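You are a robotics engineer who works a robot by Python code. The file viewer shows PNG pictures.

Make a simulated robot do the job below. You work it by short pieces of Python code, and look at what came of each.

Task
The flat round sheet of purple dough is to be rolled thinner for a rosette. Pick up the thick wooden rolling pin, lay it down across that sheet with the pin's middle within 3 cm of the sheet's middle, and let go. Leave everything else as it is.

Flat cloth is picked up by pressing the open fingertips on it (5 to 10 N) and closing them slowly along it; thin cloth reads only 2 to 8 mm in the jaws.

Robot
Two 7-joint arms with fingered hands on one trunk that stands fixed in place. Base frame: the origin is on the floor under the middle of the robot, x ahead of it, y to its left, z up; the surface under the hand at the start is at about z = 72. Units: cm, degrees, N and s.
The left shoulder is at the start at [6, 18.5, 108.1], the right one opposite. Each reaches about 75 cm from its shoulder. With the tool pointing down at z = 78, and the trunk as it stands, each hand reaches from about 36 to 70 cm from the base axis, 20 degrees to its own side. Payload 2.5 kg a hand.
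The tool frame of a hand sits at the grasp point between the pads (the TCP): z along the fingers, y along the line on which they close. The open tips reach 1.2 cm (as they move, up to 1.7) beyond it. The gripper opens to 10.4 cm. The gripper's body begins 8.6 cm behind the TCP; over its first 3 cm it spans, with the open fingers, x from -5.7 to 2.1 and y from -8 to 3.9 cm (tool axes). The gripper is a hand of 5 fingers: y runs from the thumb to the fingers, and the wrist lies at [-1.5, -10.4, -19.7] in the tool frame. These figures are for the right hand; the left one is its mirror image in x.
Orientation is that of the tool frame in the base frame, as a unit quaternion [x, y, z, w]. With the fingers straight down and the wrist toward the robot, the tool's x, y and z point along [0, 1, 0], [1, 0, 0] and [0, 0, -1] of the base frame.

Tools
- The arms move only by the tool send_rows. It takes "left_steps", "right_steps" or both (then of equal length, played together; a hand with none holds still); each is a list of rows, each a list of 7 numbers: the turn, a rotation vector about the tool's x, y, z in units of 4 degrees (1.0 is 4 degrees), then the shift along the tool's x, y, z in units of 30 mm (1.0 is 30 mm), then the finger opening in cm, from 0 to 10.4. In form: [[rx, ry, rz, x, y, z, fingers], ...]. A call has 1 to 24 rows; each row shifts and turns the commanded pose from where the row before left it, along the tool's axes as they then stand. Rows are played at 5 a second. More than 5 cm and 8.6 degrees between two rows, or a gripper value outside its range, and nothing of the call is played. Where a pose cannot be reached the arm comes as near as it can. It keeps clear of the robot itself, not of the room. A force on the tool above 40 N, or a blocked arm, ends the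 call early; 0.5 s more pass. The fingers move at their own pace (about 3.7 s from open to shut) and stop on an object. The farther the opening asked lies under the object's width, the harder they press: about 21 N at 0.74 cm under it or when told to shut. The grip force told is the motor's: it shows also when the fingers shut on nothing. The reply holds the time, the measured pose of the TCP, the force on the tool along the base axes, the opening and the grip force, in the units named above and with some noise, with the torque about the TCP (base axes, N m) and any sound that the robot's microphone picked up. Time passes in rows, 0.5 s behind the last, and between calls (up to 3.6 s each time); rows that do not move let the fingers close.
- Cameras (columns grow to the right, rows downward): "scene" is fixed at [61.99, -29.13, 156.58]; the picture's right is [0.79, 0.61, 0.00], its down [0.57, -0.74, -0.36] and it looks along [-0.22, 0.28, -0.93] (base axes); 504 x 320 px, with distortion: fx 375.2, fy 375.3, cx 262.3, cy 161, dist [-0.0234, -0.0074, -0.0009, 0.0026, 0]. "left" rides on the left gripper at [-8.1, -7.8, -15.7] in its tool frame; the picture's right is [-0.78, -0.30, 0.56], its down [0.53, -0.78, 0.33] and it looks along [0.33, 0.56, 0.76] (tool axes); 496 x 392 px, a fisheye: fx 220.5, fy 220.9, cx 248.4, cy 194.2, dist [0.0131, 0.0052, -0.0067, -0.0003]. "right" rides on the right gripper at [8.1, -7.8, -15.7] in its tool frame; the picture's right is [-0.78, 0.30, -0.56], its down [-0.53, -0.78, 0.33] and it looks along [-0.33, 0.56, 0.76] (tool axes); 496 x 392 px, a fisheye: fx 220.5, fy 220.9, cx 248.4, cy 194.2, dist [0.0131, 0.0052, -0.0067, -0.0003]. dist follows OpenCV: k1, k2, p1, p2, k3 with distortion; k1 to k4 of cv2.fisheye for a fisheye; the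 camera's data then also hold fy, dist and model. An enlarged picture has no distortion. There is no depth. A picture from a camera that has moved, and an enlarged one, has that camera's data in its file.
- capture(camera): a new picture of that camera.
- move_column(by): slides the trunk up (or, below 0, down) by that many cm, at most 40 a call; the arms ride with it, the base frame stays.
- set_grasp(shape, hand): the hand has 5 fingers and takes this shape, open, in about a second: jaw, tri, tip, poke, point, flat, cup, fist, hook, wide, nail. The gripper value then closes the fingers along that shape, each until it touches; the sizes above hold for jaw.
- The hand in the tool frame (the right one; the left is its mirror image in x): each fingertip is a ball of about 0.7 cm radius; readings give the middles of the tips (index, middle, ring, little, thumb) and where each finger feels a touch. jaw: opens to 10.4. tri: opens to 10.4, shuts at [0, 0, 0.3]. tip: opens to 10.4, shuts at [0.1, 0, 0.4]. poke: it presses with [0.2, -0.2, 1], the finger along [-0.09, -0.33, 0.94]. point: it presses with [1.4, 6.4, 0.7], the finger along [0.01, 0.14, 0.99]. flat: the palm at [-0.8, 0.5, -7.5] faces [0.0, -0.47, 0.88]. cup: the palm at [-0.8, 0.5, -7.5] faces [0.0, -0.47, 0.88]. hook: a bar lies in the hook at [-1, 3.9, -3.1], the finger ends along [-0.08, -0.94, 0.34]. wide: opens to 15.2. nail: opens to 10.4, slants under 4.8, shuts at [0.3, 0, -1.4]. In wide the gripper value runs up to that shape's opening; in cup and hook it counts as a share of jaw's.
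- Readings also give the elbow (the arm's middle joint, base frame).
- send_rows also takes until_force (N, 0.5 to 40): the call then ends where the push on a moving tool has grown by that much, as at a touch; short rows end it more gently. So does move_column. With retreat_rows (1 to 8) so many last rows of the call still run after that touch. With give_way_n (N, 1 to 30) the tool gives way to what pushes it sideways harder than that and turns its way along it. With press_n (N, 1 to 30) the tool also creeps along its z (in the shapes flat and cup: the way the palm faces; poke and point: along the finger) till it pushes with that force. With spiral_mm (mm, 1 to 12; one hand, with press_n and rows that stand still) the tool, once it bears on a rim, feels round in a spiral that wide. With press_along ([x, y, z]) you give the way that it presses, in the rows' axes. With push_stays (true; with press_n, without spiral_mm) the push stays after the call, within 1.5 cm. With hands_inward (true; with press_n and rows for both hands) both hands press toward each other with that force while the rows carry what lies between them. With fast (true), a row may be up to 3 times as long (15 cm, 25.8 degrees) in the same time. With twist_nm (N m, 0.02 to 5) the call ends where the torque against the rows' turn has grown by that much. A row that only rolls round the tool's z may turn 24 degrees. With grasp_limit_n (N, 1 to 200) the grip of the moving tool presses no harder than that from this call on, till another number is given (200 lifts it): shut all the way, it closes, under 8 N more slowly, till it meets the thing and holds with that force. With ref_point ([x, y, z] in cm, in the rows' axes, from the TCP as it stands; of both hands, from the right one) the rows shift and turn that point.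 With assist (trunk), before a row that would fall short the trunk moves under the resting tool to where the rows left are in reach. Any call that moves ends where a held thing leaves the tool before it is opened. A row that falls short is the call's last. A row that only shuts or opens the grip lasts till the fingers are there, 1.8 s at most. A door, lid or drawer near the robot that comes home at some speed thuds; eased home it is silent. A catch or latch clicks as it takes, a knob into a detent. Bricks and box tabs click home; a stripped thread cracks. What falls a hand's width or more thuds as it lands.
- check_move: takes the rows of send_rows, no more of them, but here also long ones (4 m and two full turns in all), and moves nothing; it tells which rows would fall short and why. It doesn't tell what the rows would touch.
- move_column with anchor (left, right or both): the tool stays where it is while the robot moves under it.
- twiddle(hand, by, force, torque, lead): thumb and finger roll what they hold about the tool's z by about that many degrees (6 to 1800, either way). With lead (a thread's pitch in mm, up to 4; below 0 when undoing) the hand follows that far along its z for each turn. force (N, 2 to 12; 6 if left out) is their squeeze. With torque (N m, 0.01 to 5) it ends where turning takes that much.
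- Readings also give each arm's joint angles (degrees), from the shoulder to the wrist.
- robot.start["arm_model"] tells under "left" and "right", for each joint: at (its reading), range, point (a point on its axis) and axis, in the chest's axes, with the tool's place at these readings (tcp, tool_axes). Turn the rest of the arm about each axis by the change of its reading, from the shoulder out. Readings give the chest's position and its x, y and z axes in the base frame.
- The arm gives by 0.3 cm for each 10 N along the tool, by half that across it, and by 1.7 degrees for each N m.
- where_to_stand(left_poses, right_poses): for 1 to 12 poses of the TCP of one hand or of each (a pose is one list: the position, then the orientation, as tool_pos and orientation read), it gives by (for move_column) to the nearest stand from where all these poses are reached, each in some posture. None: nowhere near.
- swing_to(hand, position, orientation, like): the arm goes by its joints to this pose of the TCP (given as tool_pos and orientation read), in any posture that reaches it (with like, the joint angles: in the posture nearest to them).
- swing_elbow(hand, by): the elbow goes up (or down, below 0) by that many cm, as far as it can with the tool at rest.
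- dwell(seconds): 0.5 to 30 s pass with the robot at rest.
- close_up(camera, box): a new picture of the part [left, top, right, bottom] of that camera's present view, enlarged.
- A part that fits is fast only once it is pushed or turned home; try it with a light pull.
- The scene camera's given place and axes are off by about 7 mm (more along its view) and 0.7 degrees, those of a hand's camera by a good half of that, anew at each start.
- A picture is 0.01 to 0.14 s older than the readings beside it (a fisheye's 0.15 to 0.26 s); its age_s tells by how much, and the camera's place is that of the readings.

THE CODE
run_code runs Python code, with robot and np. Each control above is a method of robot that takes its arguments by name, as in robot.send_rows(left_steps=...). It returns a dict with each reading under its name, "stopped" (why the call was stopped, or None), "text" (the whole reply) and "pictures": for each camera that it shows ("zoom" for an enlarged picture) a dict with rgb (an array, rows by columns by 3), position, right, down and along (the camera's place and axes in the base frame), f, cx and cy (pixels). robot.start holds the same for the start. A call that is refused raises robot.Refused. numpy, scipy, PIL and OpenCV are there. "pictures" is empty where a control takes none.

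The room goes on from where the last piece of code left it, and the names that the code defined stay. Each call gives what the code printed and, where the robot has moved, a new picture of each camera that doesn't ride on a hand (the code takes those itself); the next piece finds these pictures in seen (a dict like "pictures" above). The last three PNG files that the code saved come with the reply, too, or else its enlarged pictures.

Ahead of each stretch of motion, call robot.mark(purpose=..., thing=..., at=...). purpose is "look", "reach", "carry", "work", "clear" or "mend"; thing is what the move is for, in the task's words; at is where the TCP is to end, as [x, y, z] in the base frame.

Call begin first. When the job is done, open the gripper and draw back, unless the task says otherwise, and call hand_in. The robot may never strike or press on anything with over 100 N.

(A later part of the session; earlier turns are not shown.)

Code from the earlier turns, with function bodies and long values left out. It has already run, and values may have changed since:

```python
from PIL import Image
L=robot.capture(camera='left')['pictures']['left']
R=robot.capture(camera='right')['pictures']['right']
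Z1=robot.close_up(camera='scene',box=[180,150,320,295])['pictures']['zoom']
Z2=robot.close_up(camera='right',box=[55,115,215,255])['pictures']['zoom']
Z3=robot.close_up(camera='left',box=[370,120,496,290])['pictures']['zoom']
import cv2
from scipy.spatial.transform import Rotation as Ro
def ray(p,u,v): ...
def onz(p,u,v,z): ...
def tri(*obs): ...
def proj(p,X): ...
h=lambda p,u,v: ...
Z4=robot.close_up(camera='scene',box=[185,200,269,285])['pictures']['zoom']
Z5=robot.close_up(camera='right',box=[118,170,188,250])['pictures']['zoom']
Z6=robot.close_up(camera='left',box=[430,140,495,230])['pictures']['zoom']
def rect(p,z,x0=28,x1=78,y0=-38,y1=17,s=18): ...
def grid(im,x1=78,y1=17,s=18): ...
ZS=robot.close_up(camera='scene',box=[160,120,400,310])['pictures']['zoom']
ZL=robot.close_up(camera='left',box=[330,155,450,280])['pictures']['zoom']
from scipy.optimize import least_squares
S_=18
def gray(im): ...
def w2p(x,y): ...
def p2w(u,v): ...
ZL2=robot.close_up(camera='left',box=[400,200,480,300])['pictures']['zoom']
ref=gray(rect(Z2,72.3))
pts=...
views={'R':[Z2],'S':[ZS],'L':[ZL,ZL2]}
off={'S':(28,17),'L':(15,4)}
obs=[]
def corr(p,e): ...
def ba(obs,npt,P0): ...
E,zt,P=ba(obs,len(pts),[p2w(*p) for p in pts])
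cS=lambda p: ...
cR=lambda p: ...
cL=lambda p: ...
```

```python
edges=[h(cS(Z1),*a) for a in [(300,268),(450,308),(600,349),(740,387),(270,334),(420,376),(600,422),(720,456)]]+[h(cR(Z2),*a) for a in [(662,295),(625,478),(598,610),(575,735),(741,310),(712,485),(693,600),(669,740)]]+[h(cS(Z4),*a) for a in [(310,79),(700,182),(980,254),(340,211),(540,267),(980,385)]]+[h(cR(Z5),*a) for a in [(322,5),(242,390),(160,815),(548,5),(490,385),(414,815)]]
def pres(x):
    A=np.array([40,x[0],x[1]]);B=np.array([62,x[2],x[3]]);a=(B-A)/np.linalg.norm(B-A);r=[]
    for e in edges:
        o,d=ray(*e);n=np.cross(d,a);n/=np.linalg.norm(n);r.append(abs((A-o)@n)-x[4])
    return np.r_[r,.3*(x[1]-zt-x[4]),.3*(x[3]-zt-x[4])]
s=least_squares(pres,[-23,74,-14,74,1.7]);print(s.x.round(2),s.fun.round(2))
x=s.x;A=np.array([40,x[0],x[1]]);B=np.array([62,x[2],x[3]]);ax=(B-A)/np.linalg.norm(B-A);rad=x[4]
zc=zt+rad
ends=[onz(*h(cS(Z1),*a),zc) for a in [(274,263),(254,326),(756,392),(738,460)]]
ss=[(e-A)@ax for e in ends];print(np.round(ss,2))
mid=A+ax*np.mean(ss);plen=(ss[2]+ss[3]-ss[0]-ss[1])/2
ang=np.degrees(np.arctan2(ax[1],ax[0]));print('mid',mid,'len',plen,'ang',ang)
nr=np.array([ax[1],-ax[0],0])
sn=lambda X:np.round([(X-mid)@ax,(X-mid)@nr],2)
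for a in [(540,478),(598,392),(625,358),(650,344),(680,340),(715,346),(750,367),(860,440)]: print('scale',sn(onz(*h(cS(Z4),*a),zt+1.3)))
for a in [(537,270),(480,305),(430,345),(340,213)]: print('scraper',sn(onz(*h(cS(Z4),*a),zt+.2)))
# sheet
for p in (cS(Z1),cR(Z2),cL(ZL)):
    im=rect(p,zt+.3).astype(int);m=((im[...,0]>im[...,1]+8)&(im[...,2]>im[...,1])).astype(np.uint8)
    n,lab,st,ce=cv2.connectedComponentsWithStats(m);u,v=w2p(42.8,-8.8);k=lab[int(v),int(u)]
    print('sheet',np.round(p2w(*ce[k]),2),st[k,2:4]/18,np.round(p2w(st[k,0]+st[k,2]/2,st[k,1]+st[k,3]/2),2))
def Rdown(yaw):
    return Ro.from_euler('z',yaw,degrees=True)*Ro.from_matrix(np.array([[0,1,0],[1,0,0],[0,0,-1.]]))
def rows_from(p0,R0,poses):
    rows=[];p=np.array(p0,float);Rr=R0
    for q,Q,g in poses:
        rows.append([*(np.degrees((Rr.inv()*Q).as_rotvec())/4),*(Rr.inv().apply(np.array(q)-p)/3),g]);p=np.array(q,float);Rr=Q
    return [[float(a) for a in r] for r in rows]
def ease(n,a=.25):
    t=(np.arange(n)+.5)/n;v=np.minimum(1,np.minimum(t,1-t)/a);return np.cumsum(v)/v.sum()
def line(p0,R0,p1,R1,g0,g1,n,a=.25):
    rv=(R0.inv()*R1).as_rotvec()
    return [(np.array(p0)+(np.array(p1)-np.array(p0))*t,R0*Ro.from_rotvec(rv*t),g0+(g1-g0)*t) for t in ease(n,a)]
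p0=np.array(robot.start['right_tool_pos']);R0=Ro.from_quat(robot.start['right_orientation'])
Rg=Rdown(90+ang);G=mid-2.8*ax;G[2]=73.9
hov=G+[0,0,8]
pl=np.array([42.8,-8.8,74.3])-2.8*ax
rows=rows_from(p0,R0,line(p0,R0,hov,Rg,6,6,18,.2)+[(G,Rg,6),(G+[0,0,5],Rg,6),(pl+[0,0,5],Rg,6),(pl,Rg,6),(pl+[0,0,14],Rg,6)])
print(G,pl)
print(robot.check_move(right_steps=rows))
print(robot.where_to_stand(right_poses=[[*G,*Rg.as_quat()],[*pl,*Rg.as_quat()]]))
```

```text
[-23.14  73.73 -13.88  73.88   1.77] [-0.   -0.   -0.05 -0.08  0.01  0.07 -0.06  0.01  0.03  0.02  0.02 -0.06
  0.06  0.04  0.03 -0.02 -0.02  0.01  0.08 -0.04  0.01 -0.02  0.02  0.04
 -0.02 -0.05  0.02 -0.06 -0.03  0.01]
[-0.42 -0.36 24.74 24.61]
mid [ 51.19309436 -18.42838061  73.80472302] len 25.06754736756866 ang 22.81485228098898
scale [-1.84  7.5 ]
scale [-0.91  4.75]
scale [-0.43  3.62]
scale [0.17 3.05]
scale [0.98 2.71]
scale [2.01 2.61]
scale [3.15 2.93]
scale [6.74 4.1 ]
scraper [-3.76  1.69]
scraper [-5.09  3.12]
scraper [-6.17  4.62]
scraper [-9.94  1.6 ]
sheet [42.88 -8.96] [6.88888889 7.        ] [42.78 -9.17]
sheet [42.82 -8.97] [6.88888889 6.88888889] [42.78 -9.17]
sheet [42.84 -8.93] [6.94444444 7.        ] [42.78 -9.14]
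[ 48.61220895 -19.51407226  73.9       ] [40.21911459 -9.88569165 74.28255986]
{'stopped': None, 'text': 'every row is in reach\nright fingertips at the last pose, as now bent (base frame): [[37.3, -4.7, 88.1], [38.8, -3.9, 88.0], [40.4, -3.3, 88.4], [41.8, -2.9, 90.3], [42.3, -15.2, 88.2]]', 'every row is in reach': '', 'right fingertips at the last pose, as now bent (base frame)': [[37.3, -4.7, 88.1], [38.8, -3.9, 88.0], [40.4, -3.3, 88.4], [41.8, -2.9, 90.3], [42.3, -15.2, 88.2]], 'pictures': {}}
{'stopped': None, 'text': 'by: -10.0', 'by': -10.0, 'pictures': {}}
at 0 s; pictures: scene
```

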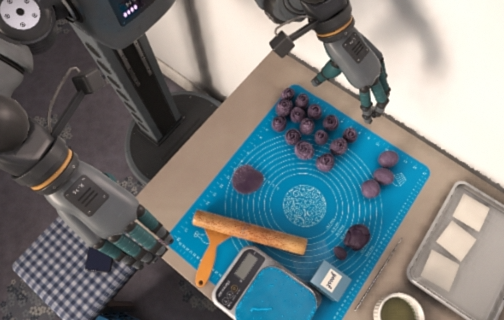

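```python
am=robot.start['arm_model']['right'];cp=np.array(robot.start['chest position']);ca=np.array(robot.start['chest axes']).T
def fk(q):
    Rr=np.eye(3);t=np.zeros(3);ps=[]
    for qi,a0,pt,axx in zip(q,am['at'],am['point'],am['axis']):
        pt=np.array(pt);ps.append(cp+ca@(Rr@pt+t))
        M=Ro.from_rotvec(np.radians(qi-a0)*np.array(axx)).as_matrix()
        t=Rr@(pt-M@pt)+t;Rr=Rr@M
    return cp+ca@(Rr@am['tcp']+t),Ro.from_matrix(ca@Rr@np.array(am['tool_axes']).T),ps
lo,hi=np.array(am['range']).T
def ik(p,Q,q0):
    f=lambda q:np.r_[fk(q)[0]-p,np.degrees((fk(q)[1].inv()*Q).as_rotvec())*.3,(q-q0)*.005]
    s=least_squares(f,np.clip(q0,lo+.1,hi-.1),bounds=(lo,hi));return s.x,np.linalg.norm(s.fun[:6])
q=np.array(am['at'])
for p,Q,g in line(p0,R0,hov,Rg,6,6,9,.2)+line(hov,Rg,G,Rg,6,6,3)+line(G,Rg,pl,Rg,6,6,3):
    q,e=ik(p,Q,q);print(p.round(1),q.round(0),round(e,2),fk(q)[2][3].round(1))
for d in (0,1,2,3):
    rows=rows_from(p0,R0,line(p0,R0,hov,Rg,6,6,18,.2)+line(hov,Rg,G+[d,0,0],Rg,6,6,5))
    print(d,robot.check_move(right_steps=rows)['text'][:200])
```

```text
[ 40.6 -29.9 100.6] [ 55.  73. -20. 118.  78. -95.  29.] 0.0 [ 13.9 -44.1 104.8]
[ 41.6 -28.6  98.3] [ 50.  73. -19. 115.  82. -88.  15.] 0.0 [ 13.8 -44.  103.9]
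[ 42.7 -27.1  95.6] [ 47.  68. -20. 109.  86. -85.  -3.] 0.0 [ 15.  -43.3 102.2]
[ 43.9 -25.6  92.9] [ 47.  62. -23. 102.  89. -86. -21.] 0.0 [ 17.  -41.9 100.3]
[ 45.  -24.2  90.3] [ 50.  55. -26.  92.  92. -90. -39.] 0.0 [ 19.6 -39.9  98.9]
[ 46.2 -22.7  87.6] [ 54.  47. -31.  81.  92. -95. -57.] 0.0 [ 22.4 -37.5  98.1]
[ 47.3 -21.2  84.9] [  58.   39.  -36.   67.   91. -101.  -75.] 0.01 [ 25.3 -34.5  98.1]
[ 48.3 -19.9  82.6] [  63.   31.  -41.   54.   89. -105.  -91.] 0.01 [ 27.8 -31.4  98.7]
[ 48.6 -19.5  81.9] [  65.   29.  -43.   48.   87. -106.  -98.] 0.0 [ 28.6 -30.2  99.1]
[ 48.6 -19.5  79.6] [  63.   28.  -43.   46.   87. -104. -100.] 0.0 [ 28.5 -29.8  98.4]
[ 48.6 -19.5  76.2] [  62.   26.  -44.   40.   85. -100. -105.] 0.0 [ 28.5 -29.   97.5]
[ 48.6 -19.5  73.9] [  61.   24.  -45.   35.   84.  -98. -109.] 0.0 [ 28.7 -28.1  97.1]
[ 46.2 -16.8  74. ] [ 54.  28. -44.  55.  86. -97. -98.] 0.01 [ 26.5 -30.   94.7]
[ 42.6 -12.6  74.2] [ 46.  31. -43.  73.  86. -93. -85.] 0.0 [ 24.3 -31.   92.6]
[40.2 -9.9 74.3] [ 43.  31. -44.  82.  85. -91. -78.] 0.0 [ 23.3 -31.1  91.6]
0 every row is in reach
right fingertips at the last pose, as now bent (base frame): [[45.7, -14.3, 73.7], [47.2, -13.6, 73.6], [48.8, -12.9, 74.0], [50.2, -12.5, 75.9], [50.8, -24.9, 73.8]]
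1 every row is in reach
right fingertips at the last pose, as now bent (base frame): [[46.7, -14.3, 73.7], [48.2, -13.6, 73.6], [49.8, -12.9, 74.0], [51.2, -12.5, 75.9], [51.8, -24.9, 73.8]]
2 every row is in reach
right fingertips at the last pose, as now bent (base frame): [[47.7, -14.3, 73.7], [49.2, -13.5, 73.6], [50.8, -12.9, 74.0], [52.2, -12.5, 75.9], [52.8, -24.9, 73.8]]
3 right hand would fall short: row 22, 23 (row 22: joint 4 at its end (1 is at the shoulder); short by 0.9 cm and 0.0 degrees; the last pose is in reach with the trunk moved by -5.0 cm; with assist the
at 0 s; pictures: scene
```

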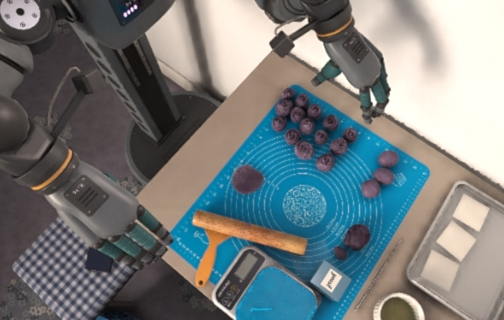

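```python
G=mid-2.9*ax;G[2]=73.9
hov=G+[0,0,6]
N=19;poses=[]
rv=(R0.inv()*Rg).as_rotvec()
for t in ease(N,.22):
    txy=1-(1-t)**1.6
    p=np.r_[p0[:2]+(hov[:2]-p0[:2])*txy,p0[2]+(hov[2]-p0[2])*t]
    poses.append((p,R0*Ro.from_rotvec(rv*t),10.36+(6.0-10.36)*min(1,t*1.2)))
rows=rows_from(p0,R0,poses)
print(np.max(np.linalg.norm(np.array(rows)[:,:3],axis=1))*4,robot.check_move(right_steps=rows)['text'])
robot.mark(purpose='reach',thing='thick wooden rolling pin',at=[float(a) for a in G])
r=robot.send_rows(right_steps=rows);print(r['text'])
cmd=(hov.copy(),Rg)
R1=robot.capture(camera='right')['pictures']['right']
Image.fromarray(R1['rgb']).resize((992,784),Image.LANCZOS).save('r.png')
Y1=robot.close_up(camera='right',box=[130,130,330,330])['pictures']['zoom']
Y2=robot.close_up(camera='scene',box=[180,150,320,295])['pictures']['zoom']
def sv(p,n):
    im=Image.fromarray(p['rgb']); im.resize((im.width*2,im.height*2),Image.LANCZOS).save(n+'.png')
sv(Y1,'y1');sv(Y2,'y2')
```

```text
7.5974330736502855 every row is in reach
right fingertips at the last pose, as now bent (base frame): [[45.6, -14.4, 79.7], [47.1, -13.6, 79.6], [48.7, -12.9, 80.0], [50.1, -12.6, 81.9], [50.7, -24.9, 79.8]]
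time: 5.0
left_tool_pos: [52.34, 8.07, 95.91]
left_orientation: [0.707, 0.707, 0.0, -0.002]
left_force: [-0.7, 0.0, 0.0]
left_moment: [-0.03, 0.02, -0.02]
left_opening: 10.35
left_grasp_force: 0.0
left_shape: jaw
left_fingertips: [[-0.61, 5.76, 0.33], [1.11, 5.9, 0.38], [2.79, 6.02, 0.0], [4.28, 5.72, -1.84], [-0.07, -5.87, 0.21]]
left_joint angles: [57.9, 4.4, -23.2, 98.8, 13.1, -115.9, 26.3]
left_elbow: [29.68, 19.74, 95.4]
right_tool_pos: [48.31, -19.47, 80.08]
right_orientation: [-0.195, 0.981, -0.001, 0.0]
right_force: [-0.4, 0.5, -0.2]
right_moment: [-0.04, -0.04, 0.01]
right_opening: 6.07
right_grasp_force: 0.1
right_shape: jaw
right_fingertips: [[0.62, 3.69, 0.43], [-1.14, 3.74, 0.44], [-2.71, 3.76, -0.03], [-4.36, 3.96, -1.23], [0.01, -3.73, 0.23]]
right_joint angles: [61.9, 29.8, -42.9, 51.5, 88.0, -103.8, -96.7]
right_elbow: [27.83, -30.68, 98.03]
right joints allow a turn about the tool's z of: [160.0, -30.0]
trunk travel left (down, up): [-63.6, 21.4]
chest position: [0.48, -0.02, 108.16]
chest axes: [[1.0, 0.0, -0.0046], [0.0, 1.0, 0.0009], [0.0046, -0.0009, 1.0]]
at 5 s; pictures: scene, r.png, y1.png, y2.png
```

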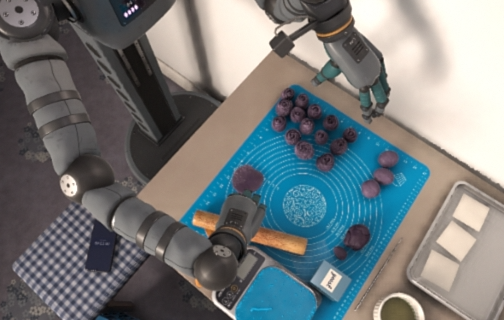

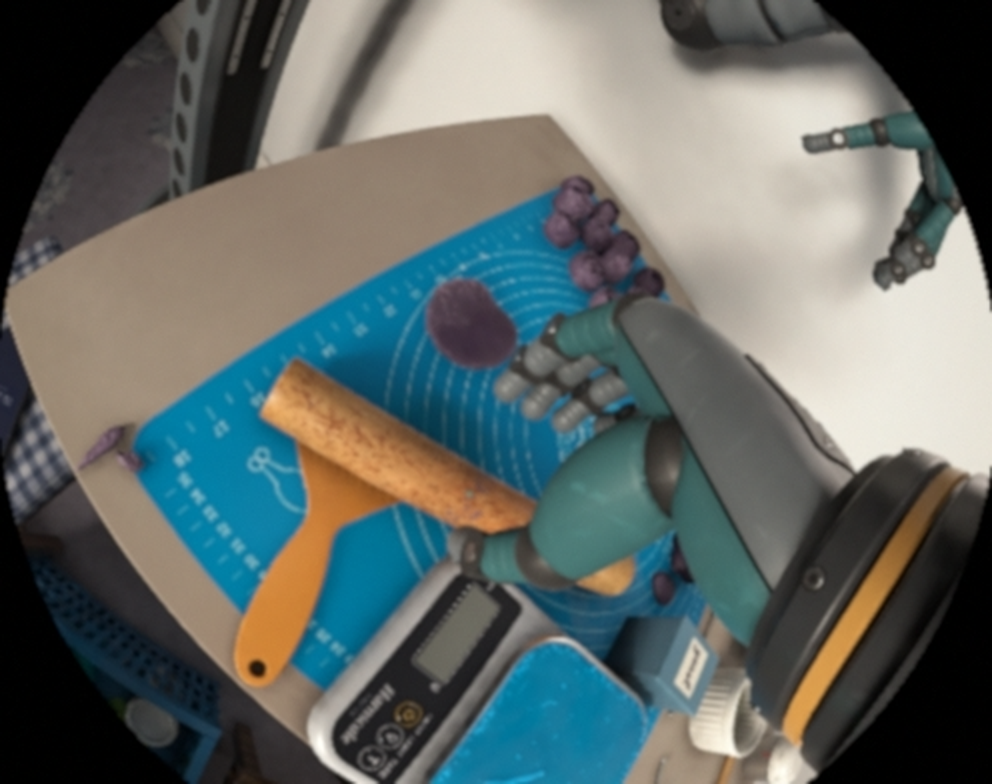

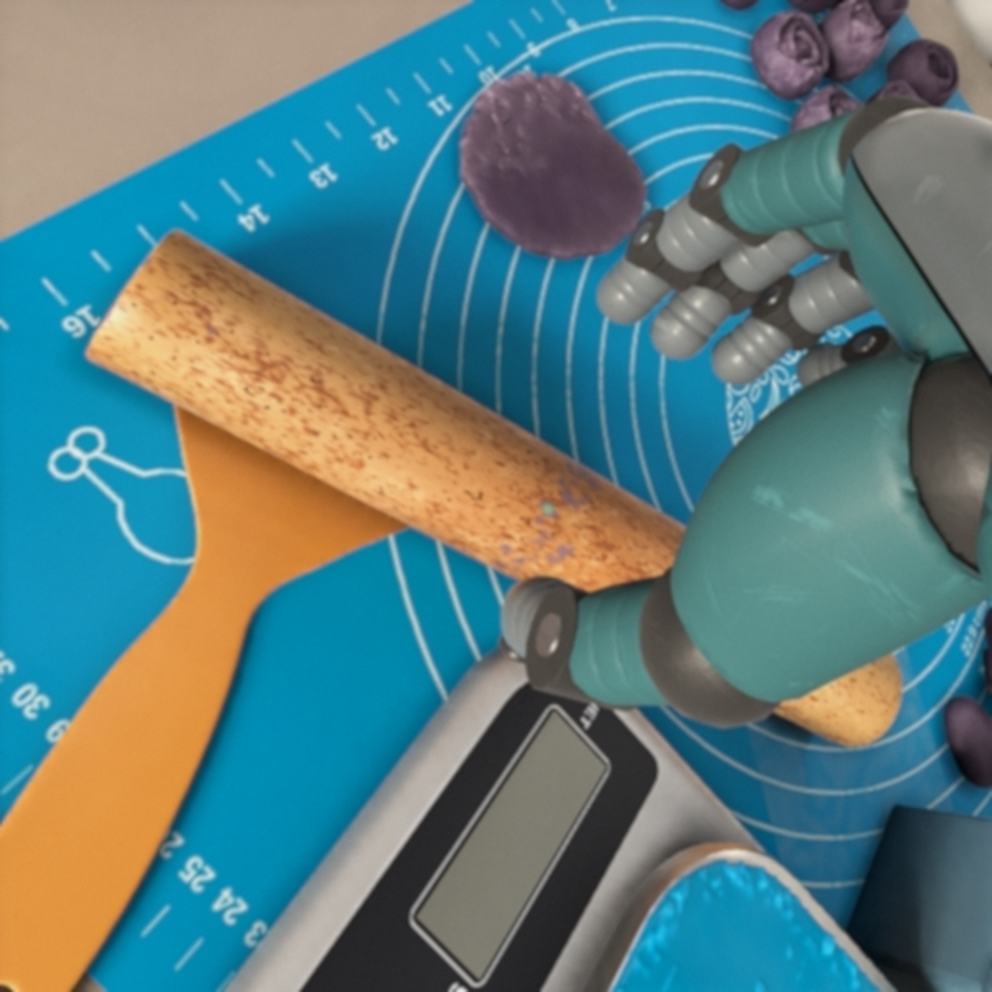

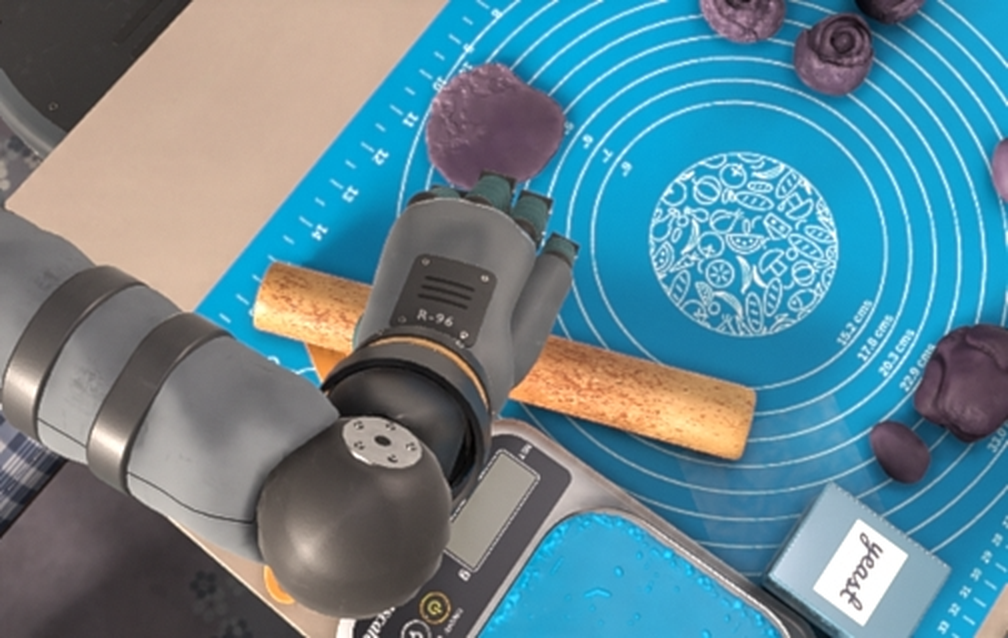

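```python
def addobs(p):
    raw=rect(cR(p),zt);g=gray(raw);out=[]
    rf=gray(rect(cR(Z2),zt))
    for i in range(len(pts)):
        uf,vf=w2p(*P[i]);u,v=int(round(uf)),int(round(vf));r_=24;m=18
        if (raw[v-r_:v+r_+1,u-r_:u+r_+1].sum(2)==0).any(): continue
        c=cv2.matchTemplate(g[v-r_-m:v+r_+m+1,u-r_-m:u+r_+m+1],rf[v-r_:v+r_+1,u-r_:u+r_+1],cv2.TM_CCOEFF_NORMED)
        c=cv2.resize(c,None,fx=5,fy=5,interpolation=cv2.INTER_CUBIC)
        _,mx,_,loc=cv2.minMaxLoc(c);du,dv=(loc[0]-2)/5-m,(loc[1]-2)/5-m
        if mx>.75:
            out.append((i,'R',p,proj(cR(p),np.array([*p2w(uf+du,vf+dv),zt]))[0]));print(i,round(mx,2),round(du/18,2),round(dv/18,2),end=' | ')
    return out
obs2=obs+addobs(Y1)
E,zt,P=ba(obs2,len(pts),P)
print('inch',np.linalg.norm(P[16]-P[10])/9,P[0])
print('mark',tri(h(cS(Z4),623,227),h(cR(Z5),444,168),h(cR(Y1),548,510)))
edges=[h(cS(Z1),*a) for a in [(300,268),(450,308),(600,349),(740,387),(270,334),(420,376),(600,422),(720,456)]]+[h(cR(Z2),*a) for a in [(662,295),(625,478),(598,610),(575,735),(741,310),(712,485),(693,600),(669,740)]]+[h(cS(Z4),*a) for a in [(310,79),(700,182),(980,254),(340,211),(540,267),(980,385)]]+[h(cR(Z5),*a) for a in [(322,5),(242,390),(160,815),(548,5),(490,385),(414,815)]]+[h(cR(Y1),*a) for a in [(200,241),(378,344),(660,511),(100,364),(175,405),(408,526)]]
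s=least_squares(pres,[-23,74,-14,74,1.7]);print(s.x.round(2),s.fun.round(2))
x=s.x;A=np.array([40,x[0],x[1]]);B=np.array([62,x[2],x[3]]);ax=(B-A)/np.linalg.norm(B-A);rad=x[4];zc=zt+rad
ends=[onz(*h(cS(Z1),*a),zc) for a in [(274,263),(254,326),(756,392),(738,460)]]
ss=[(e-A)@ax for e in ends];mid=A+ax*np.mean(ss);ang=np.degrees(np.arctan2(ax[1],ax[0]));nr=np.array([ax[1],-ax[0],0]);print('mid',mid,'ang',ang)
tp=np.array(r['right_tool_pos']);Rt=Ro.from_quat(r['right_orientation'])
tips=tp+Rt.apply(r['right_fingertips']);print('tcp',sn(tp),[sn(t) for t in tips])
im=cv2.resize(Y1['rgb'],None,fx=2,fy=2,interpolation=cv2.INTER_CUBIC)
for dz,col in ((0,(255,0,0)),(zc-tp[2],(255,255,0)),(zt+.3-tp[2],(0,0,0))):
    for u,v in proj(cR(Y1),tips+[0,0,dz]): cv2.circle(im,(int(2*u),int(2*v)),6,col,-1)
Image.fromarray(im).save('y1.png')
for p in (cS(Z1),cR(Z2),cL(ZL),cR(Y1)):
    im=rect(p,zt+.25).astype(int);m=((im[...,0]>im[...,1]+8)&(im[...,2]>im[...,1])).astype(np.uint8)
    n,lab,st,ce=cv2.connectedComponentsWithStats(m);u,v=w2p(42.8,-8.8);k=lab[int(v),int(u)]
    print('sheet',np.round(p2w(*ce[k]),2),st[k,2:4]/18)
```

```text
11 0.8 -0.4 0.09 | 12 0.98 -0.37 0.08 | 13 1.0 -0.36 0.08 | 14 1.0 -0.36 0.08 | 15 0.94 -0.34 0.08 | 
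S [ 0.22 -0.16  0.93  0.11  0.39 -0.12] R [-0.08  0.18  0.34 -0.76  0.14 -0.07] L [-0.33  0.1  -0.43 -0.21  0.04 -0.03] z 72.25 [0.36 0.12 0.19] rms 0.00841912084924205
inch 2.5497569807488536 [56.92275439 -5.70644875]
mark (array([ 49.92, -19.14,  75.66]), [0.02, 0.04, 0.02])
[-22.93  74.08 -13.7   74.04   1.76] [-0.04 -0.02 -0.05 -0.07  0.04  0.09 -0.05  0.01  0.03  0.02  0.03 -0.06
  0.06  0.03  0.02 -0.03 -0.06 -0.01  0.09 -0.01  0.03 -0.02  0.02  0.04
 -0.02 -0.05  0.01 -0.07  0.02  0.05  0.01 -0.07 -0.02  0.02  0.02  0.01]
mid [ 51.02951486 -18.30281789  74.06087047] ang 22.77678067312989
tcp [-2.97  0.02] [array([-3.57, -3.67]), array([-1.81, -3.71]), array([-0.24, -3.72]), array([ 1.41, -3.92]), array([-3.  ,  3.75])]
sheet [42.74 -8.86] [6.83333333 6.94444444]
sheet [42.71 -8.87] [6.88888889 6.83333333]
sheet [42.71 -8.86] [6.94444444 6.94444444]
sheet [42.7  -8.91] [6.94444444 6.94444444]
at 5 s; pictures: y1.png
```

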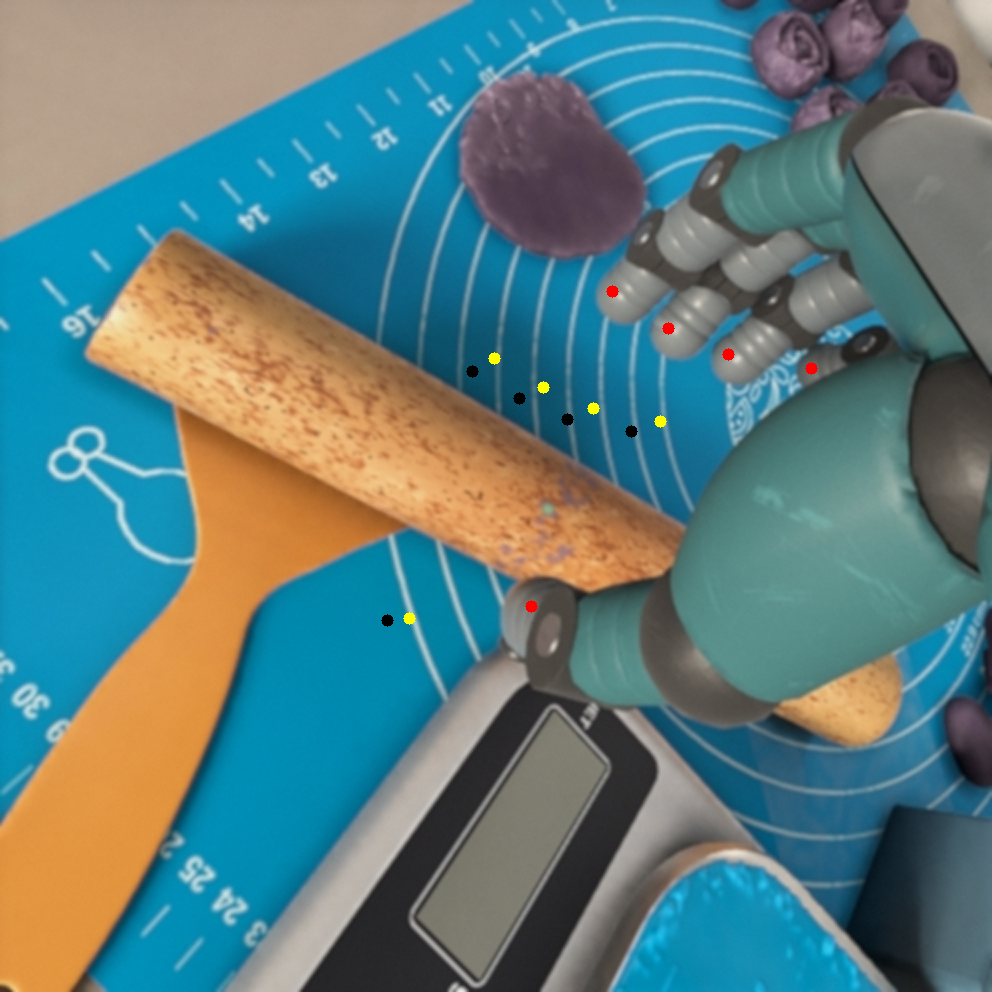

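```python
def st_(r,h='right'):
    return np.array(r[h+'_tool_pos']),Ro.from_quat(r[h+'_orientation'])
def show(r): print('\n'.join(l for l in r['text'].split('\n') if not l.startswith('left') and not l.startswith('chest')),'\nstopped',r['stopped'],'\n')
tp,Rt=st_(r)
G=mid-2.75*ax;G[2]=74.05
robot.mark(purpose='reach',thing='thick wooden rolling pin',at=[float(a) for a in G])
r=robot.send_rows(right_steps=rows_from(tp,Rg,line(tp,Rg,G,Rg,6.0,6.0,8,.3)),until_force=6);show(r)
if r['stopped'] is None and abs(r['right_tool_pos'][2]-G[2])<.4:
    r=robot.send_rows(right_steps=[[0,0,0,0,0,0,g] for g in (5.2,4.4,3.8,3.3,2.8,2.4,2.4)]);show(r)
Y3=robot.close_up(camera='right',box=[130,130,330,330])['pictures']['zoom'];sv(Y3,'y3')
```

```text
time: 8.0
right_tool_pos: [48.69, -19.3, 73.94]
right_orientation: [-0.195, 0.981, -0.001, 0.0]
right_force: [-0.5, -0.5, -1.0]
right_moment: [0.01, 0.02, -0.03]
right_opening: 6.07
right_grasp_force: 0.0
right_shape: jaw
right_fingertips: [[0.62, 3.69, 0.43], [-1.14, 3.74, 0.44], [-2.71, 3.76, -0.03], [-4.36, 3.96, -1.23], [0.01, -3.73, 0.23]]
right_joint angles: [59.2, 25.7, -44.3, 40.7, 84.7, -98.0, -106.1]
right_elbow: [28.16, -28.86, 96.55]
right joints allow a turn about the tool's z of: [260.0, -10.0]
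trunk travel left (down, up): [-63.6, 21.4] 
stopped None 

time: 10.9
right_tool_pos: [48.69, -19.3, 73.96]
right_orientation: [-0.195, 0.981, 0.0, -0.001]
right_force: [-0.1, -0.1, 0.1]
right_mean force: [-0.01, 0.09, 0.09]
right_moment: [-0.03, -0.05, 0.0]
right_opening: 2.95
right_grasp_force: 17.2
right_shape: jaw
right_fingertips: [[0.6, 2.21, 0.39], [-1.09, 2.23, 0.42], [-2.73, 2.18, -0.02], [-4.25, 2.01, -1.18], [0.15, -2.27, 0.28]]
right_touch: [[0.49, 1.84, 0.42], [-1.13, 1.84, 0.33], [-2.64, 1.64, 0.03], -, [0.1, -1.69, 0.17]]
right_joint angles: [59.2, 25.6, -44.4, 40.7, 84.7, -98.1, -106.1]
right_elbow: [28.16, -28.86, 96.55]
right joints allow a turn about the tool's z of: [260.0, -10.0]
trunk travel left (down, up): [-63.6, 21.4] 
stopped None
at 11 s; pictures: scene, y3.png
```

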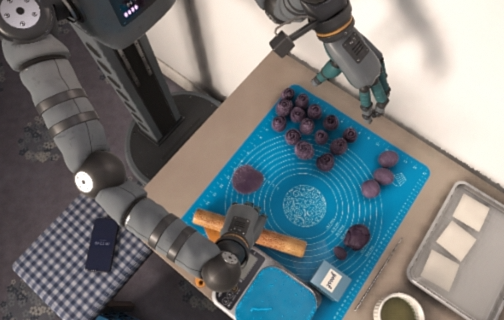

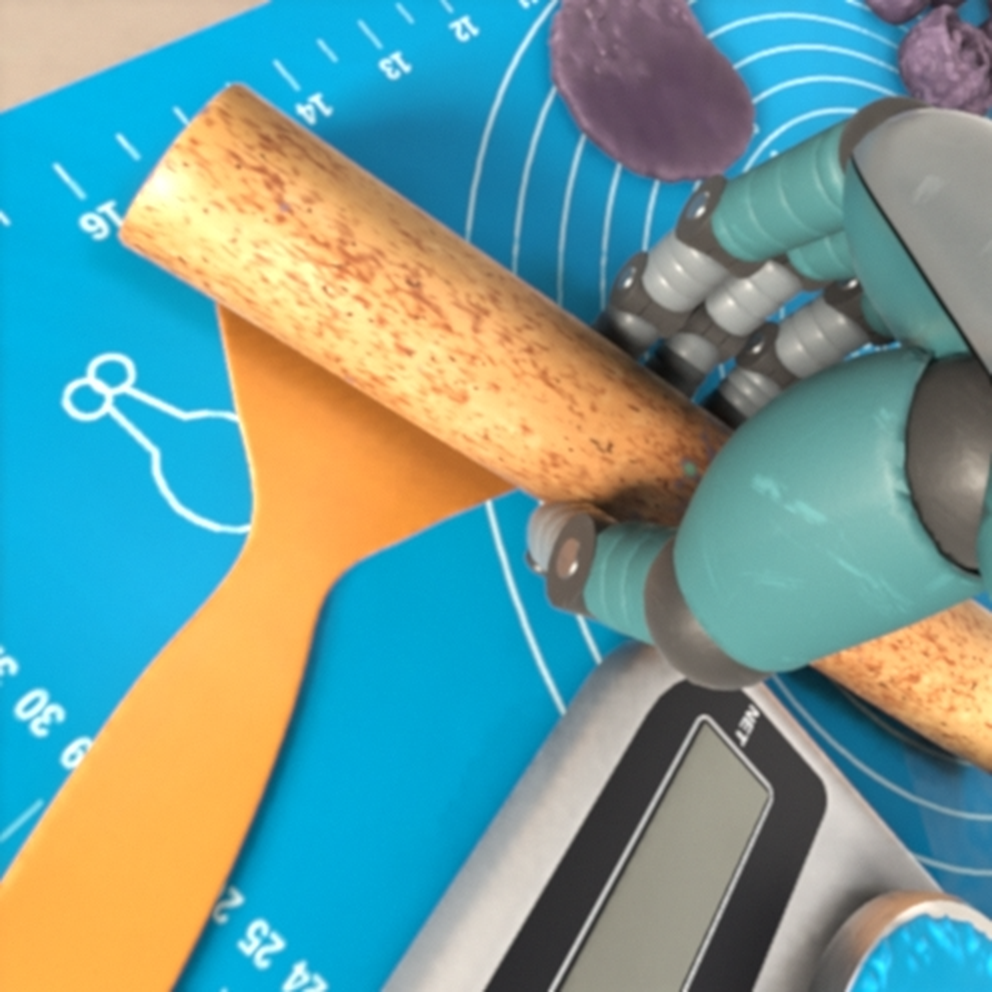

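```python
tp,Rt=st_(r);grasp_tp=tp.copy()
sheet=np.array([42.72,-8.87])
PL=np.r_[sheet+(tp-mid)[:2],tp[2]+.3]
def bez(Ps,n,a=.3):
    Ps=np.array(Ps);u=np.linspace(0,1,400)[:,None]
    C=(1-u)**3*Ps[0]+3*u*(1-u)**2*Ps[1]+3*u*u*(1-u)*Ps[2]+u**3*Ps[3]
    L_=np.r_[0,np.cumsum(np.linalg.norm(np.diff(C,axis=0),axis=1))]
    return [np.array([np.interp(t*L_[-1],L_,C[:,k]) for k in range(3)]) for t in ease(n,a)]
path=bez([tp,tp+[0,0,9],PL+[0,0,8],PL+[0,0,2.2]],17)
print(np.round(path,1))
robot.mark(purpose='carry',thing='thick wooden rolling pin',at=[float(a) for a in PL])
r=robot.send_rows(right_steps=rows_from(tp,Rg,[(p,Rg,2.0) for p in path]));show(r)
Y4=robot.close_up(camera='right',box=[130,130,330,330])['pictures']['zoom'];sv(Y4,'y4')
Y5=robot.close_up(camera='scene',box=[170,120,330,260])['pictures']['zoom'];sv(Y5,'y5')
Y6=robot.capture(camera='left')['pictures']['left'];sv(Y6,'y6')
```

```text
[[ 48.7 -19.3  74.1]
 [ 48.7 -19.3  74.6]
 [ 48.6 -19.2  75.4]
 [ 48.5 -19.   76.4]
 [ 48.1 -18.6  77.7]
 [ 47.4 -17.9  78.9]
 [ 46.6 -16.9  79.9]
 [ 45.6 -15.8  80.5]
 [ 44.6 -14.7  80.8]
 [ 43.5 -13.5  80.7]
 [ 42.5 -12.3  80.4]
 [ 41.6 -11.2  79.7]
 [ 40.9 -10.5  78.8]
 [ 40.6 -10.1  77.8]
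 [ 40.4  -9.9  77.1]
 [ 40.4  -9.9  76.6]
 [ 40.4  -9.9  76.5]]
time: 14.8
right_tool_pos: [40.3, -9.9, 76.54]
right_orientation: [-0.198, 0.98, 0.0, 0.001]
right_force: [0.1, -0.5, -2.4]
right_moment: [-0.04, 0.06, 0.0]
right_opening: 2.85
right_grasp_force: 20.8
right_shape: jaw
right_fingertips: [[0.63, 2.17, 0.37], [-1.09, 2.23, 0.42], [-2.68, 2.33, 0.01], [-4.25, 2.01, -1.18], [-0.05, -2.21, 0.37]]
right_touch: [[0.68, 1.83, 0.31], [-1.06, 1.82, 0.31], [-2.73, 1.77, 0.14], -, [-0.01, -1.67, 0.29]]
right_joint angles: [44.7, 32.5, -43.9, 86.6, 87.2, -92.5, -73.9]
right_elbow: [23.59, -31.69, 92.8]
right joints allow a turn about the tool's z of: [160.0, -120.0]
trunk travel left (down, up): [-63.6, 21.4] 
stopped None
at 15 s; pictures: scene, y4.png, y5.png, y6.png
```

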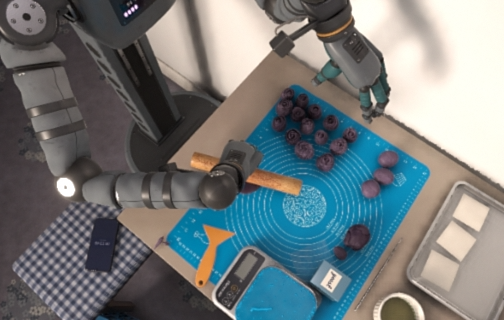

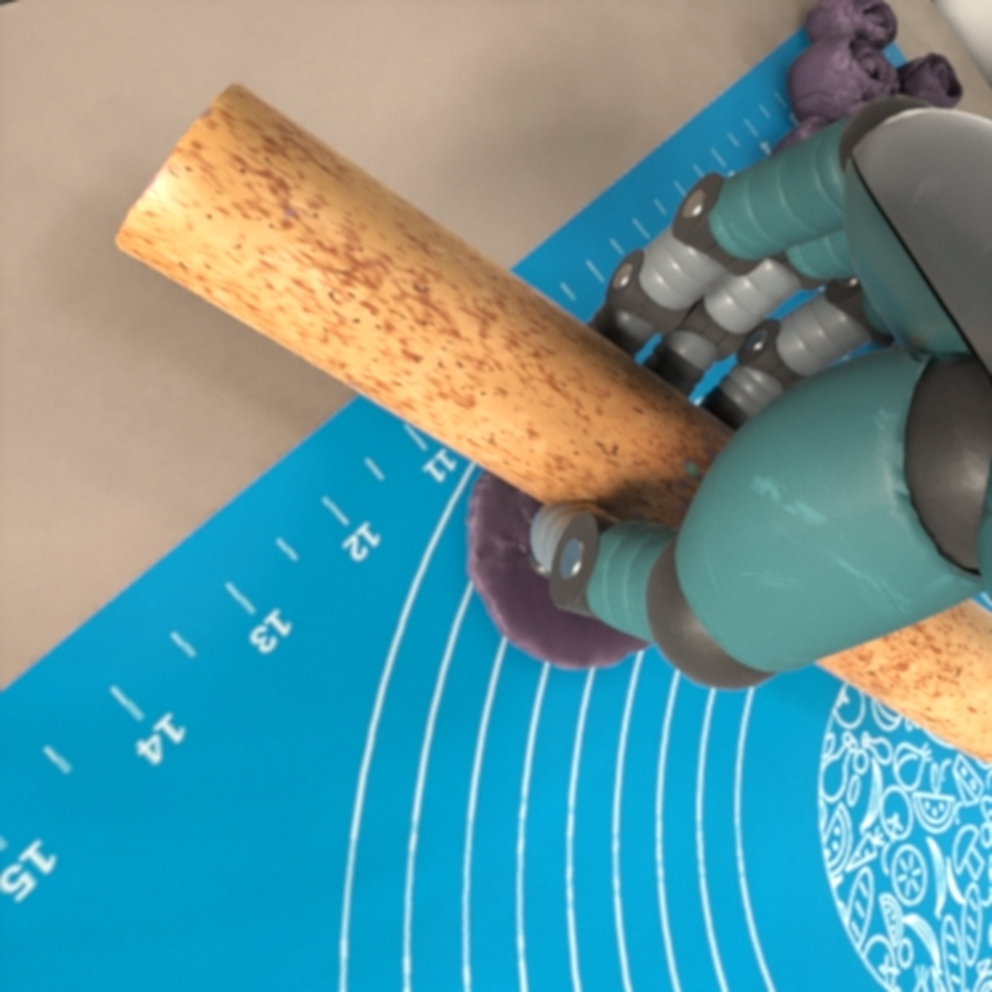

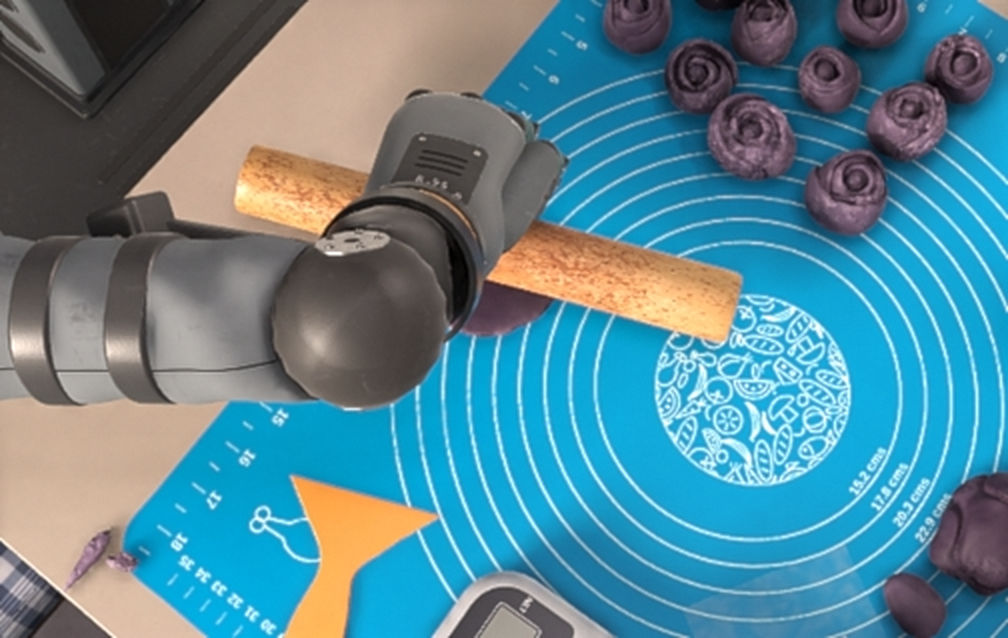

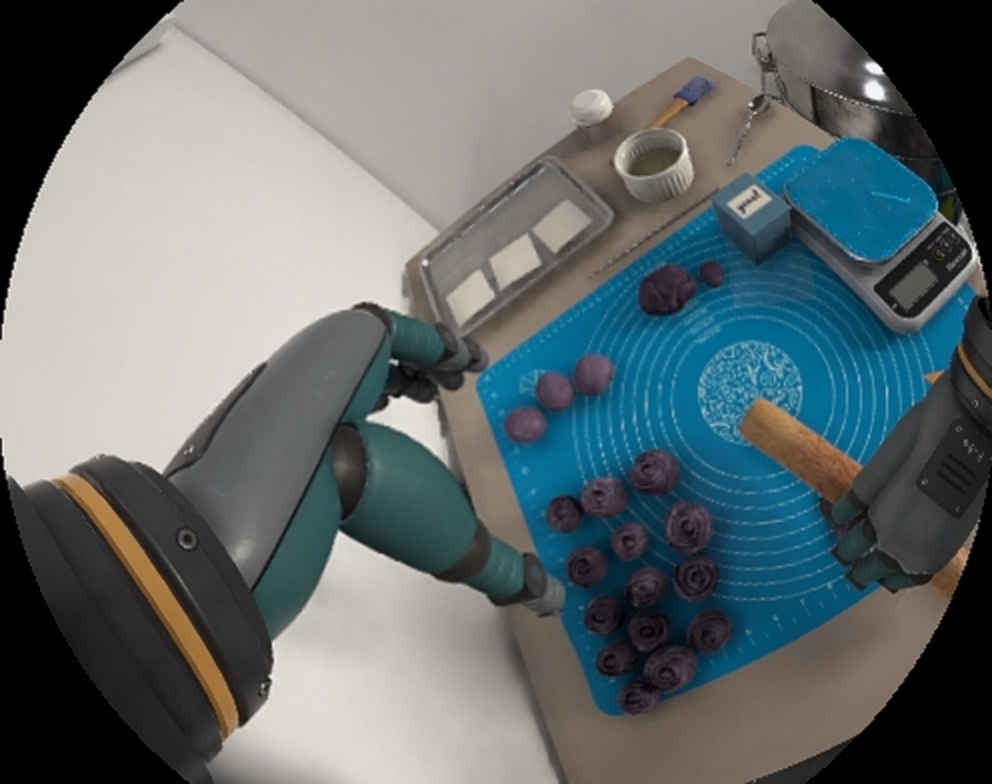

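```python
tp,Rt=st_(r)
zp=mid[2]+tp[2]-grasp_tp[2]
e=np.array([onz(*h(cS(Y5),*a),zp) for a in [(254,145),(235,208),(743,274),(725,344)]]);m=e.mean(0);print('pin middle',m,'off',m[:2]-sheet)
d=sheet-m[:2]
assert np.linalg.norm(d)<.8
zs=[76.1,75.65,75.25,74.95,74.75,74.6,74.48,74.36,74.26,74.16,74.06,73.96,73.86]
poses=[(np.r_[tp[:2]+d*min(1,(i+1)/4),z],Rg,2.0) for i,z in enumerate(zs)]
r=robot.send_rows(right_steps=rows_from(tp,Rg,poses),until_force=2.2);show(r)
Y4=robot.close_up(camera='right',box=[130,130,330,330])['pictures']['zoom'];sv(Y4,'y4')
Y5=robot.close_up(camera='scene',box=[170,120,330,260])['pictures']['zoom'];sv(Y5,'y5')
```

```text
pin middle [42.58415601 -8.86134172 76.64087047] off [-0.13584399  0.00865828]
time: 17.3
right_tool_pos: [40.28, -9.85, 74.32]
right_orientation: [-0.198, 0.98, 0.0, 0.002]
right_force: [-0.4, 0.2, -0.8]
right_moment: [0.02, -0.04, 0.02]
right_opening: 2.91
right_grasp_force: 20.8
right_shape: jaw
right_fingertips: [[0.63, 2.17, 0.37], [-1.0, 2.33, 0.39], [-2.68, 2.33, 0.01], [-4.25, 2.01, -1.18], [-0.05, -2.21, 0.37]]
right_touch: [[0.57, 1.78, 0.31], [-1.05, 1.86, 0.3], [-2.72, 1.77, 0.17], -, [0.03, -1.62, 0.2]]
right_joint angles: [43.0, 31.8, -44.7, 84.1, 85.7, -90.5, -76.9]
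right_elbow: [23.4, -31.7, 91.68]
right joints allow a turn about the tool's z of: [170.0, -120.0]
trunk travel left (down, up): [-63.7, 21.3]
stopped in row 10 (right hand): the force on the tool changed by as much as was asked; the commanded pose now lies on the row's line, as far along as the tool got 
stopped stopped in row 10 (right hand): the force on the tool changed by as much as was asked; the commanded pose now lies on the row's line, as far along as the tool got
at 17 s; pictures: scene, y4.png, y5.png
```

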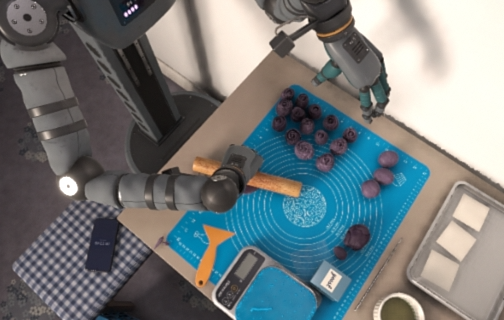

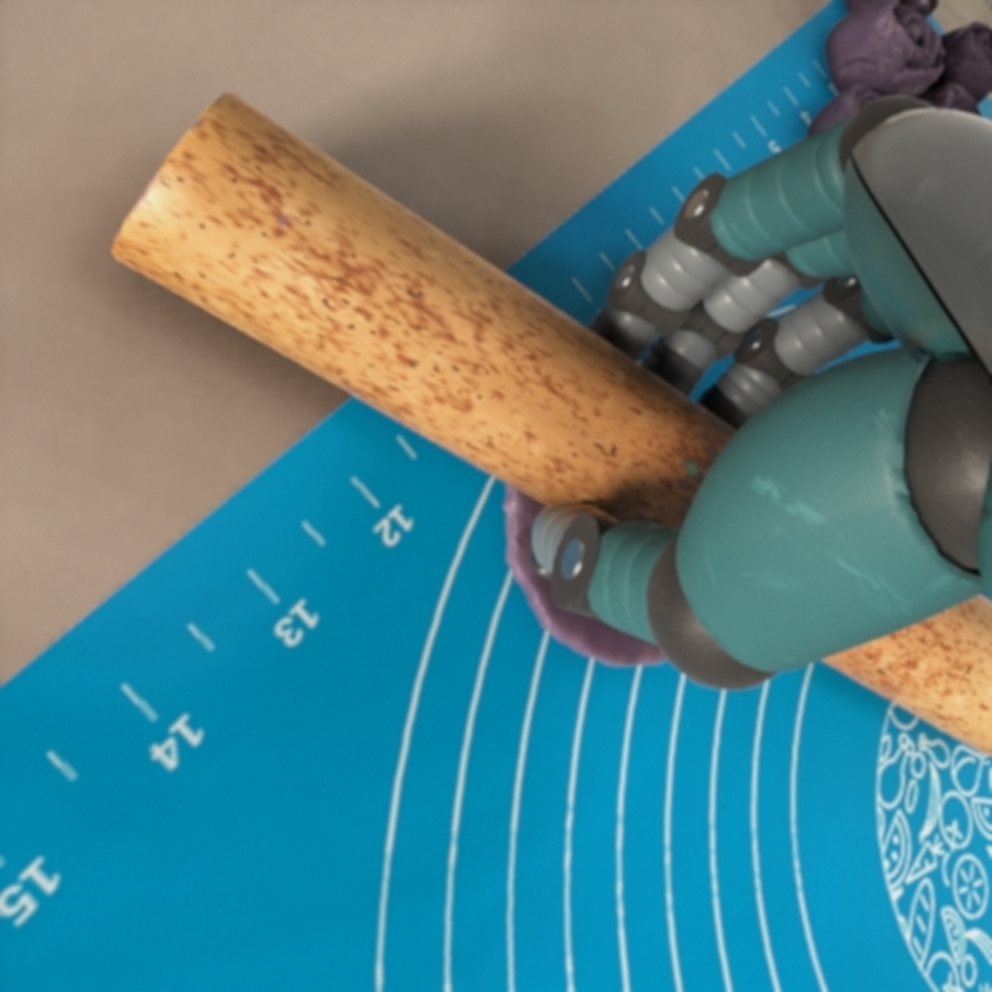

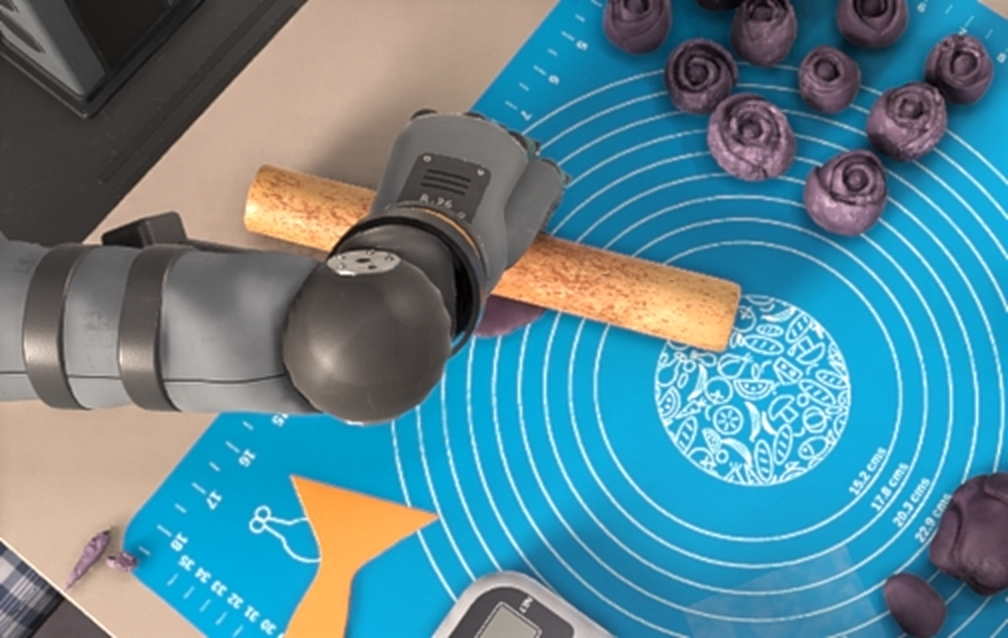

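```python
tp,Rt=st_(r)
UP=tp+[-1,-7,15]
robot.mark(purpose='clear',thing='thick wooden rolling pin',at=[float(a) for a in UP])
r=robot.send_rows(right_steps=[[0,0,0,0,0,0,g] for g in (2.5,2.85,3.2,3.55,3.9,4.4,5.0,5.6)]);show(r)
Y4=robot.close_up(camera='right',box=[130,130,330,330])['pictures']['zoom'];sv(Y4,'y4')
Y5=robot.close_up(camera='scene',box=[170,120,330,260])['pictures']['zoom'];sv(Y5,'y5')
```

```text
time: 19.9
right_tool_pos: [40.27, -9.85, 74.33]
right_orientation: [-0.198, 0.98, 0.0, 0.002]
right_force: [0.4, 0.4, 0.4]
right_mean force: [0.24, 0.22, 0.11]
right_moment: [-0.01, 0.01, -0.02]
right_opening: 5.45
right_grasp_force: 0.1
right_shape: jaw
right_fingertips: [[0.67, 3.52, 0.39], [-1.13, 3.47, 0.42], [-2.7, 3.55, 0.08], [-4.2, 3.76, -1.21], [-0.02, -3.6, 0.31]]
right_joint angles: [43.1, 31.8, -44.7, 84.1, 85.8, -90.5, -76.9]
right_elbow: [23.4, -31.7, 91.68]
right joints allow a turn about the tool's z of: [170.0, -120.0]
trunk travel left (down, up): [-63.7, 21.3] 
stopped None
at 20 s; pictures: scene, y4.png, y5.png
```

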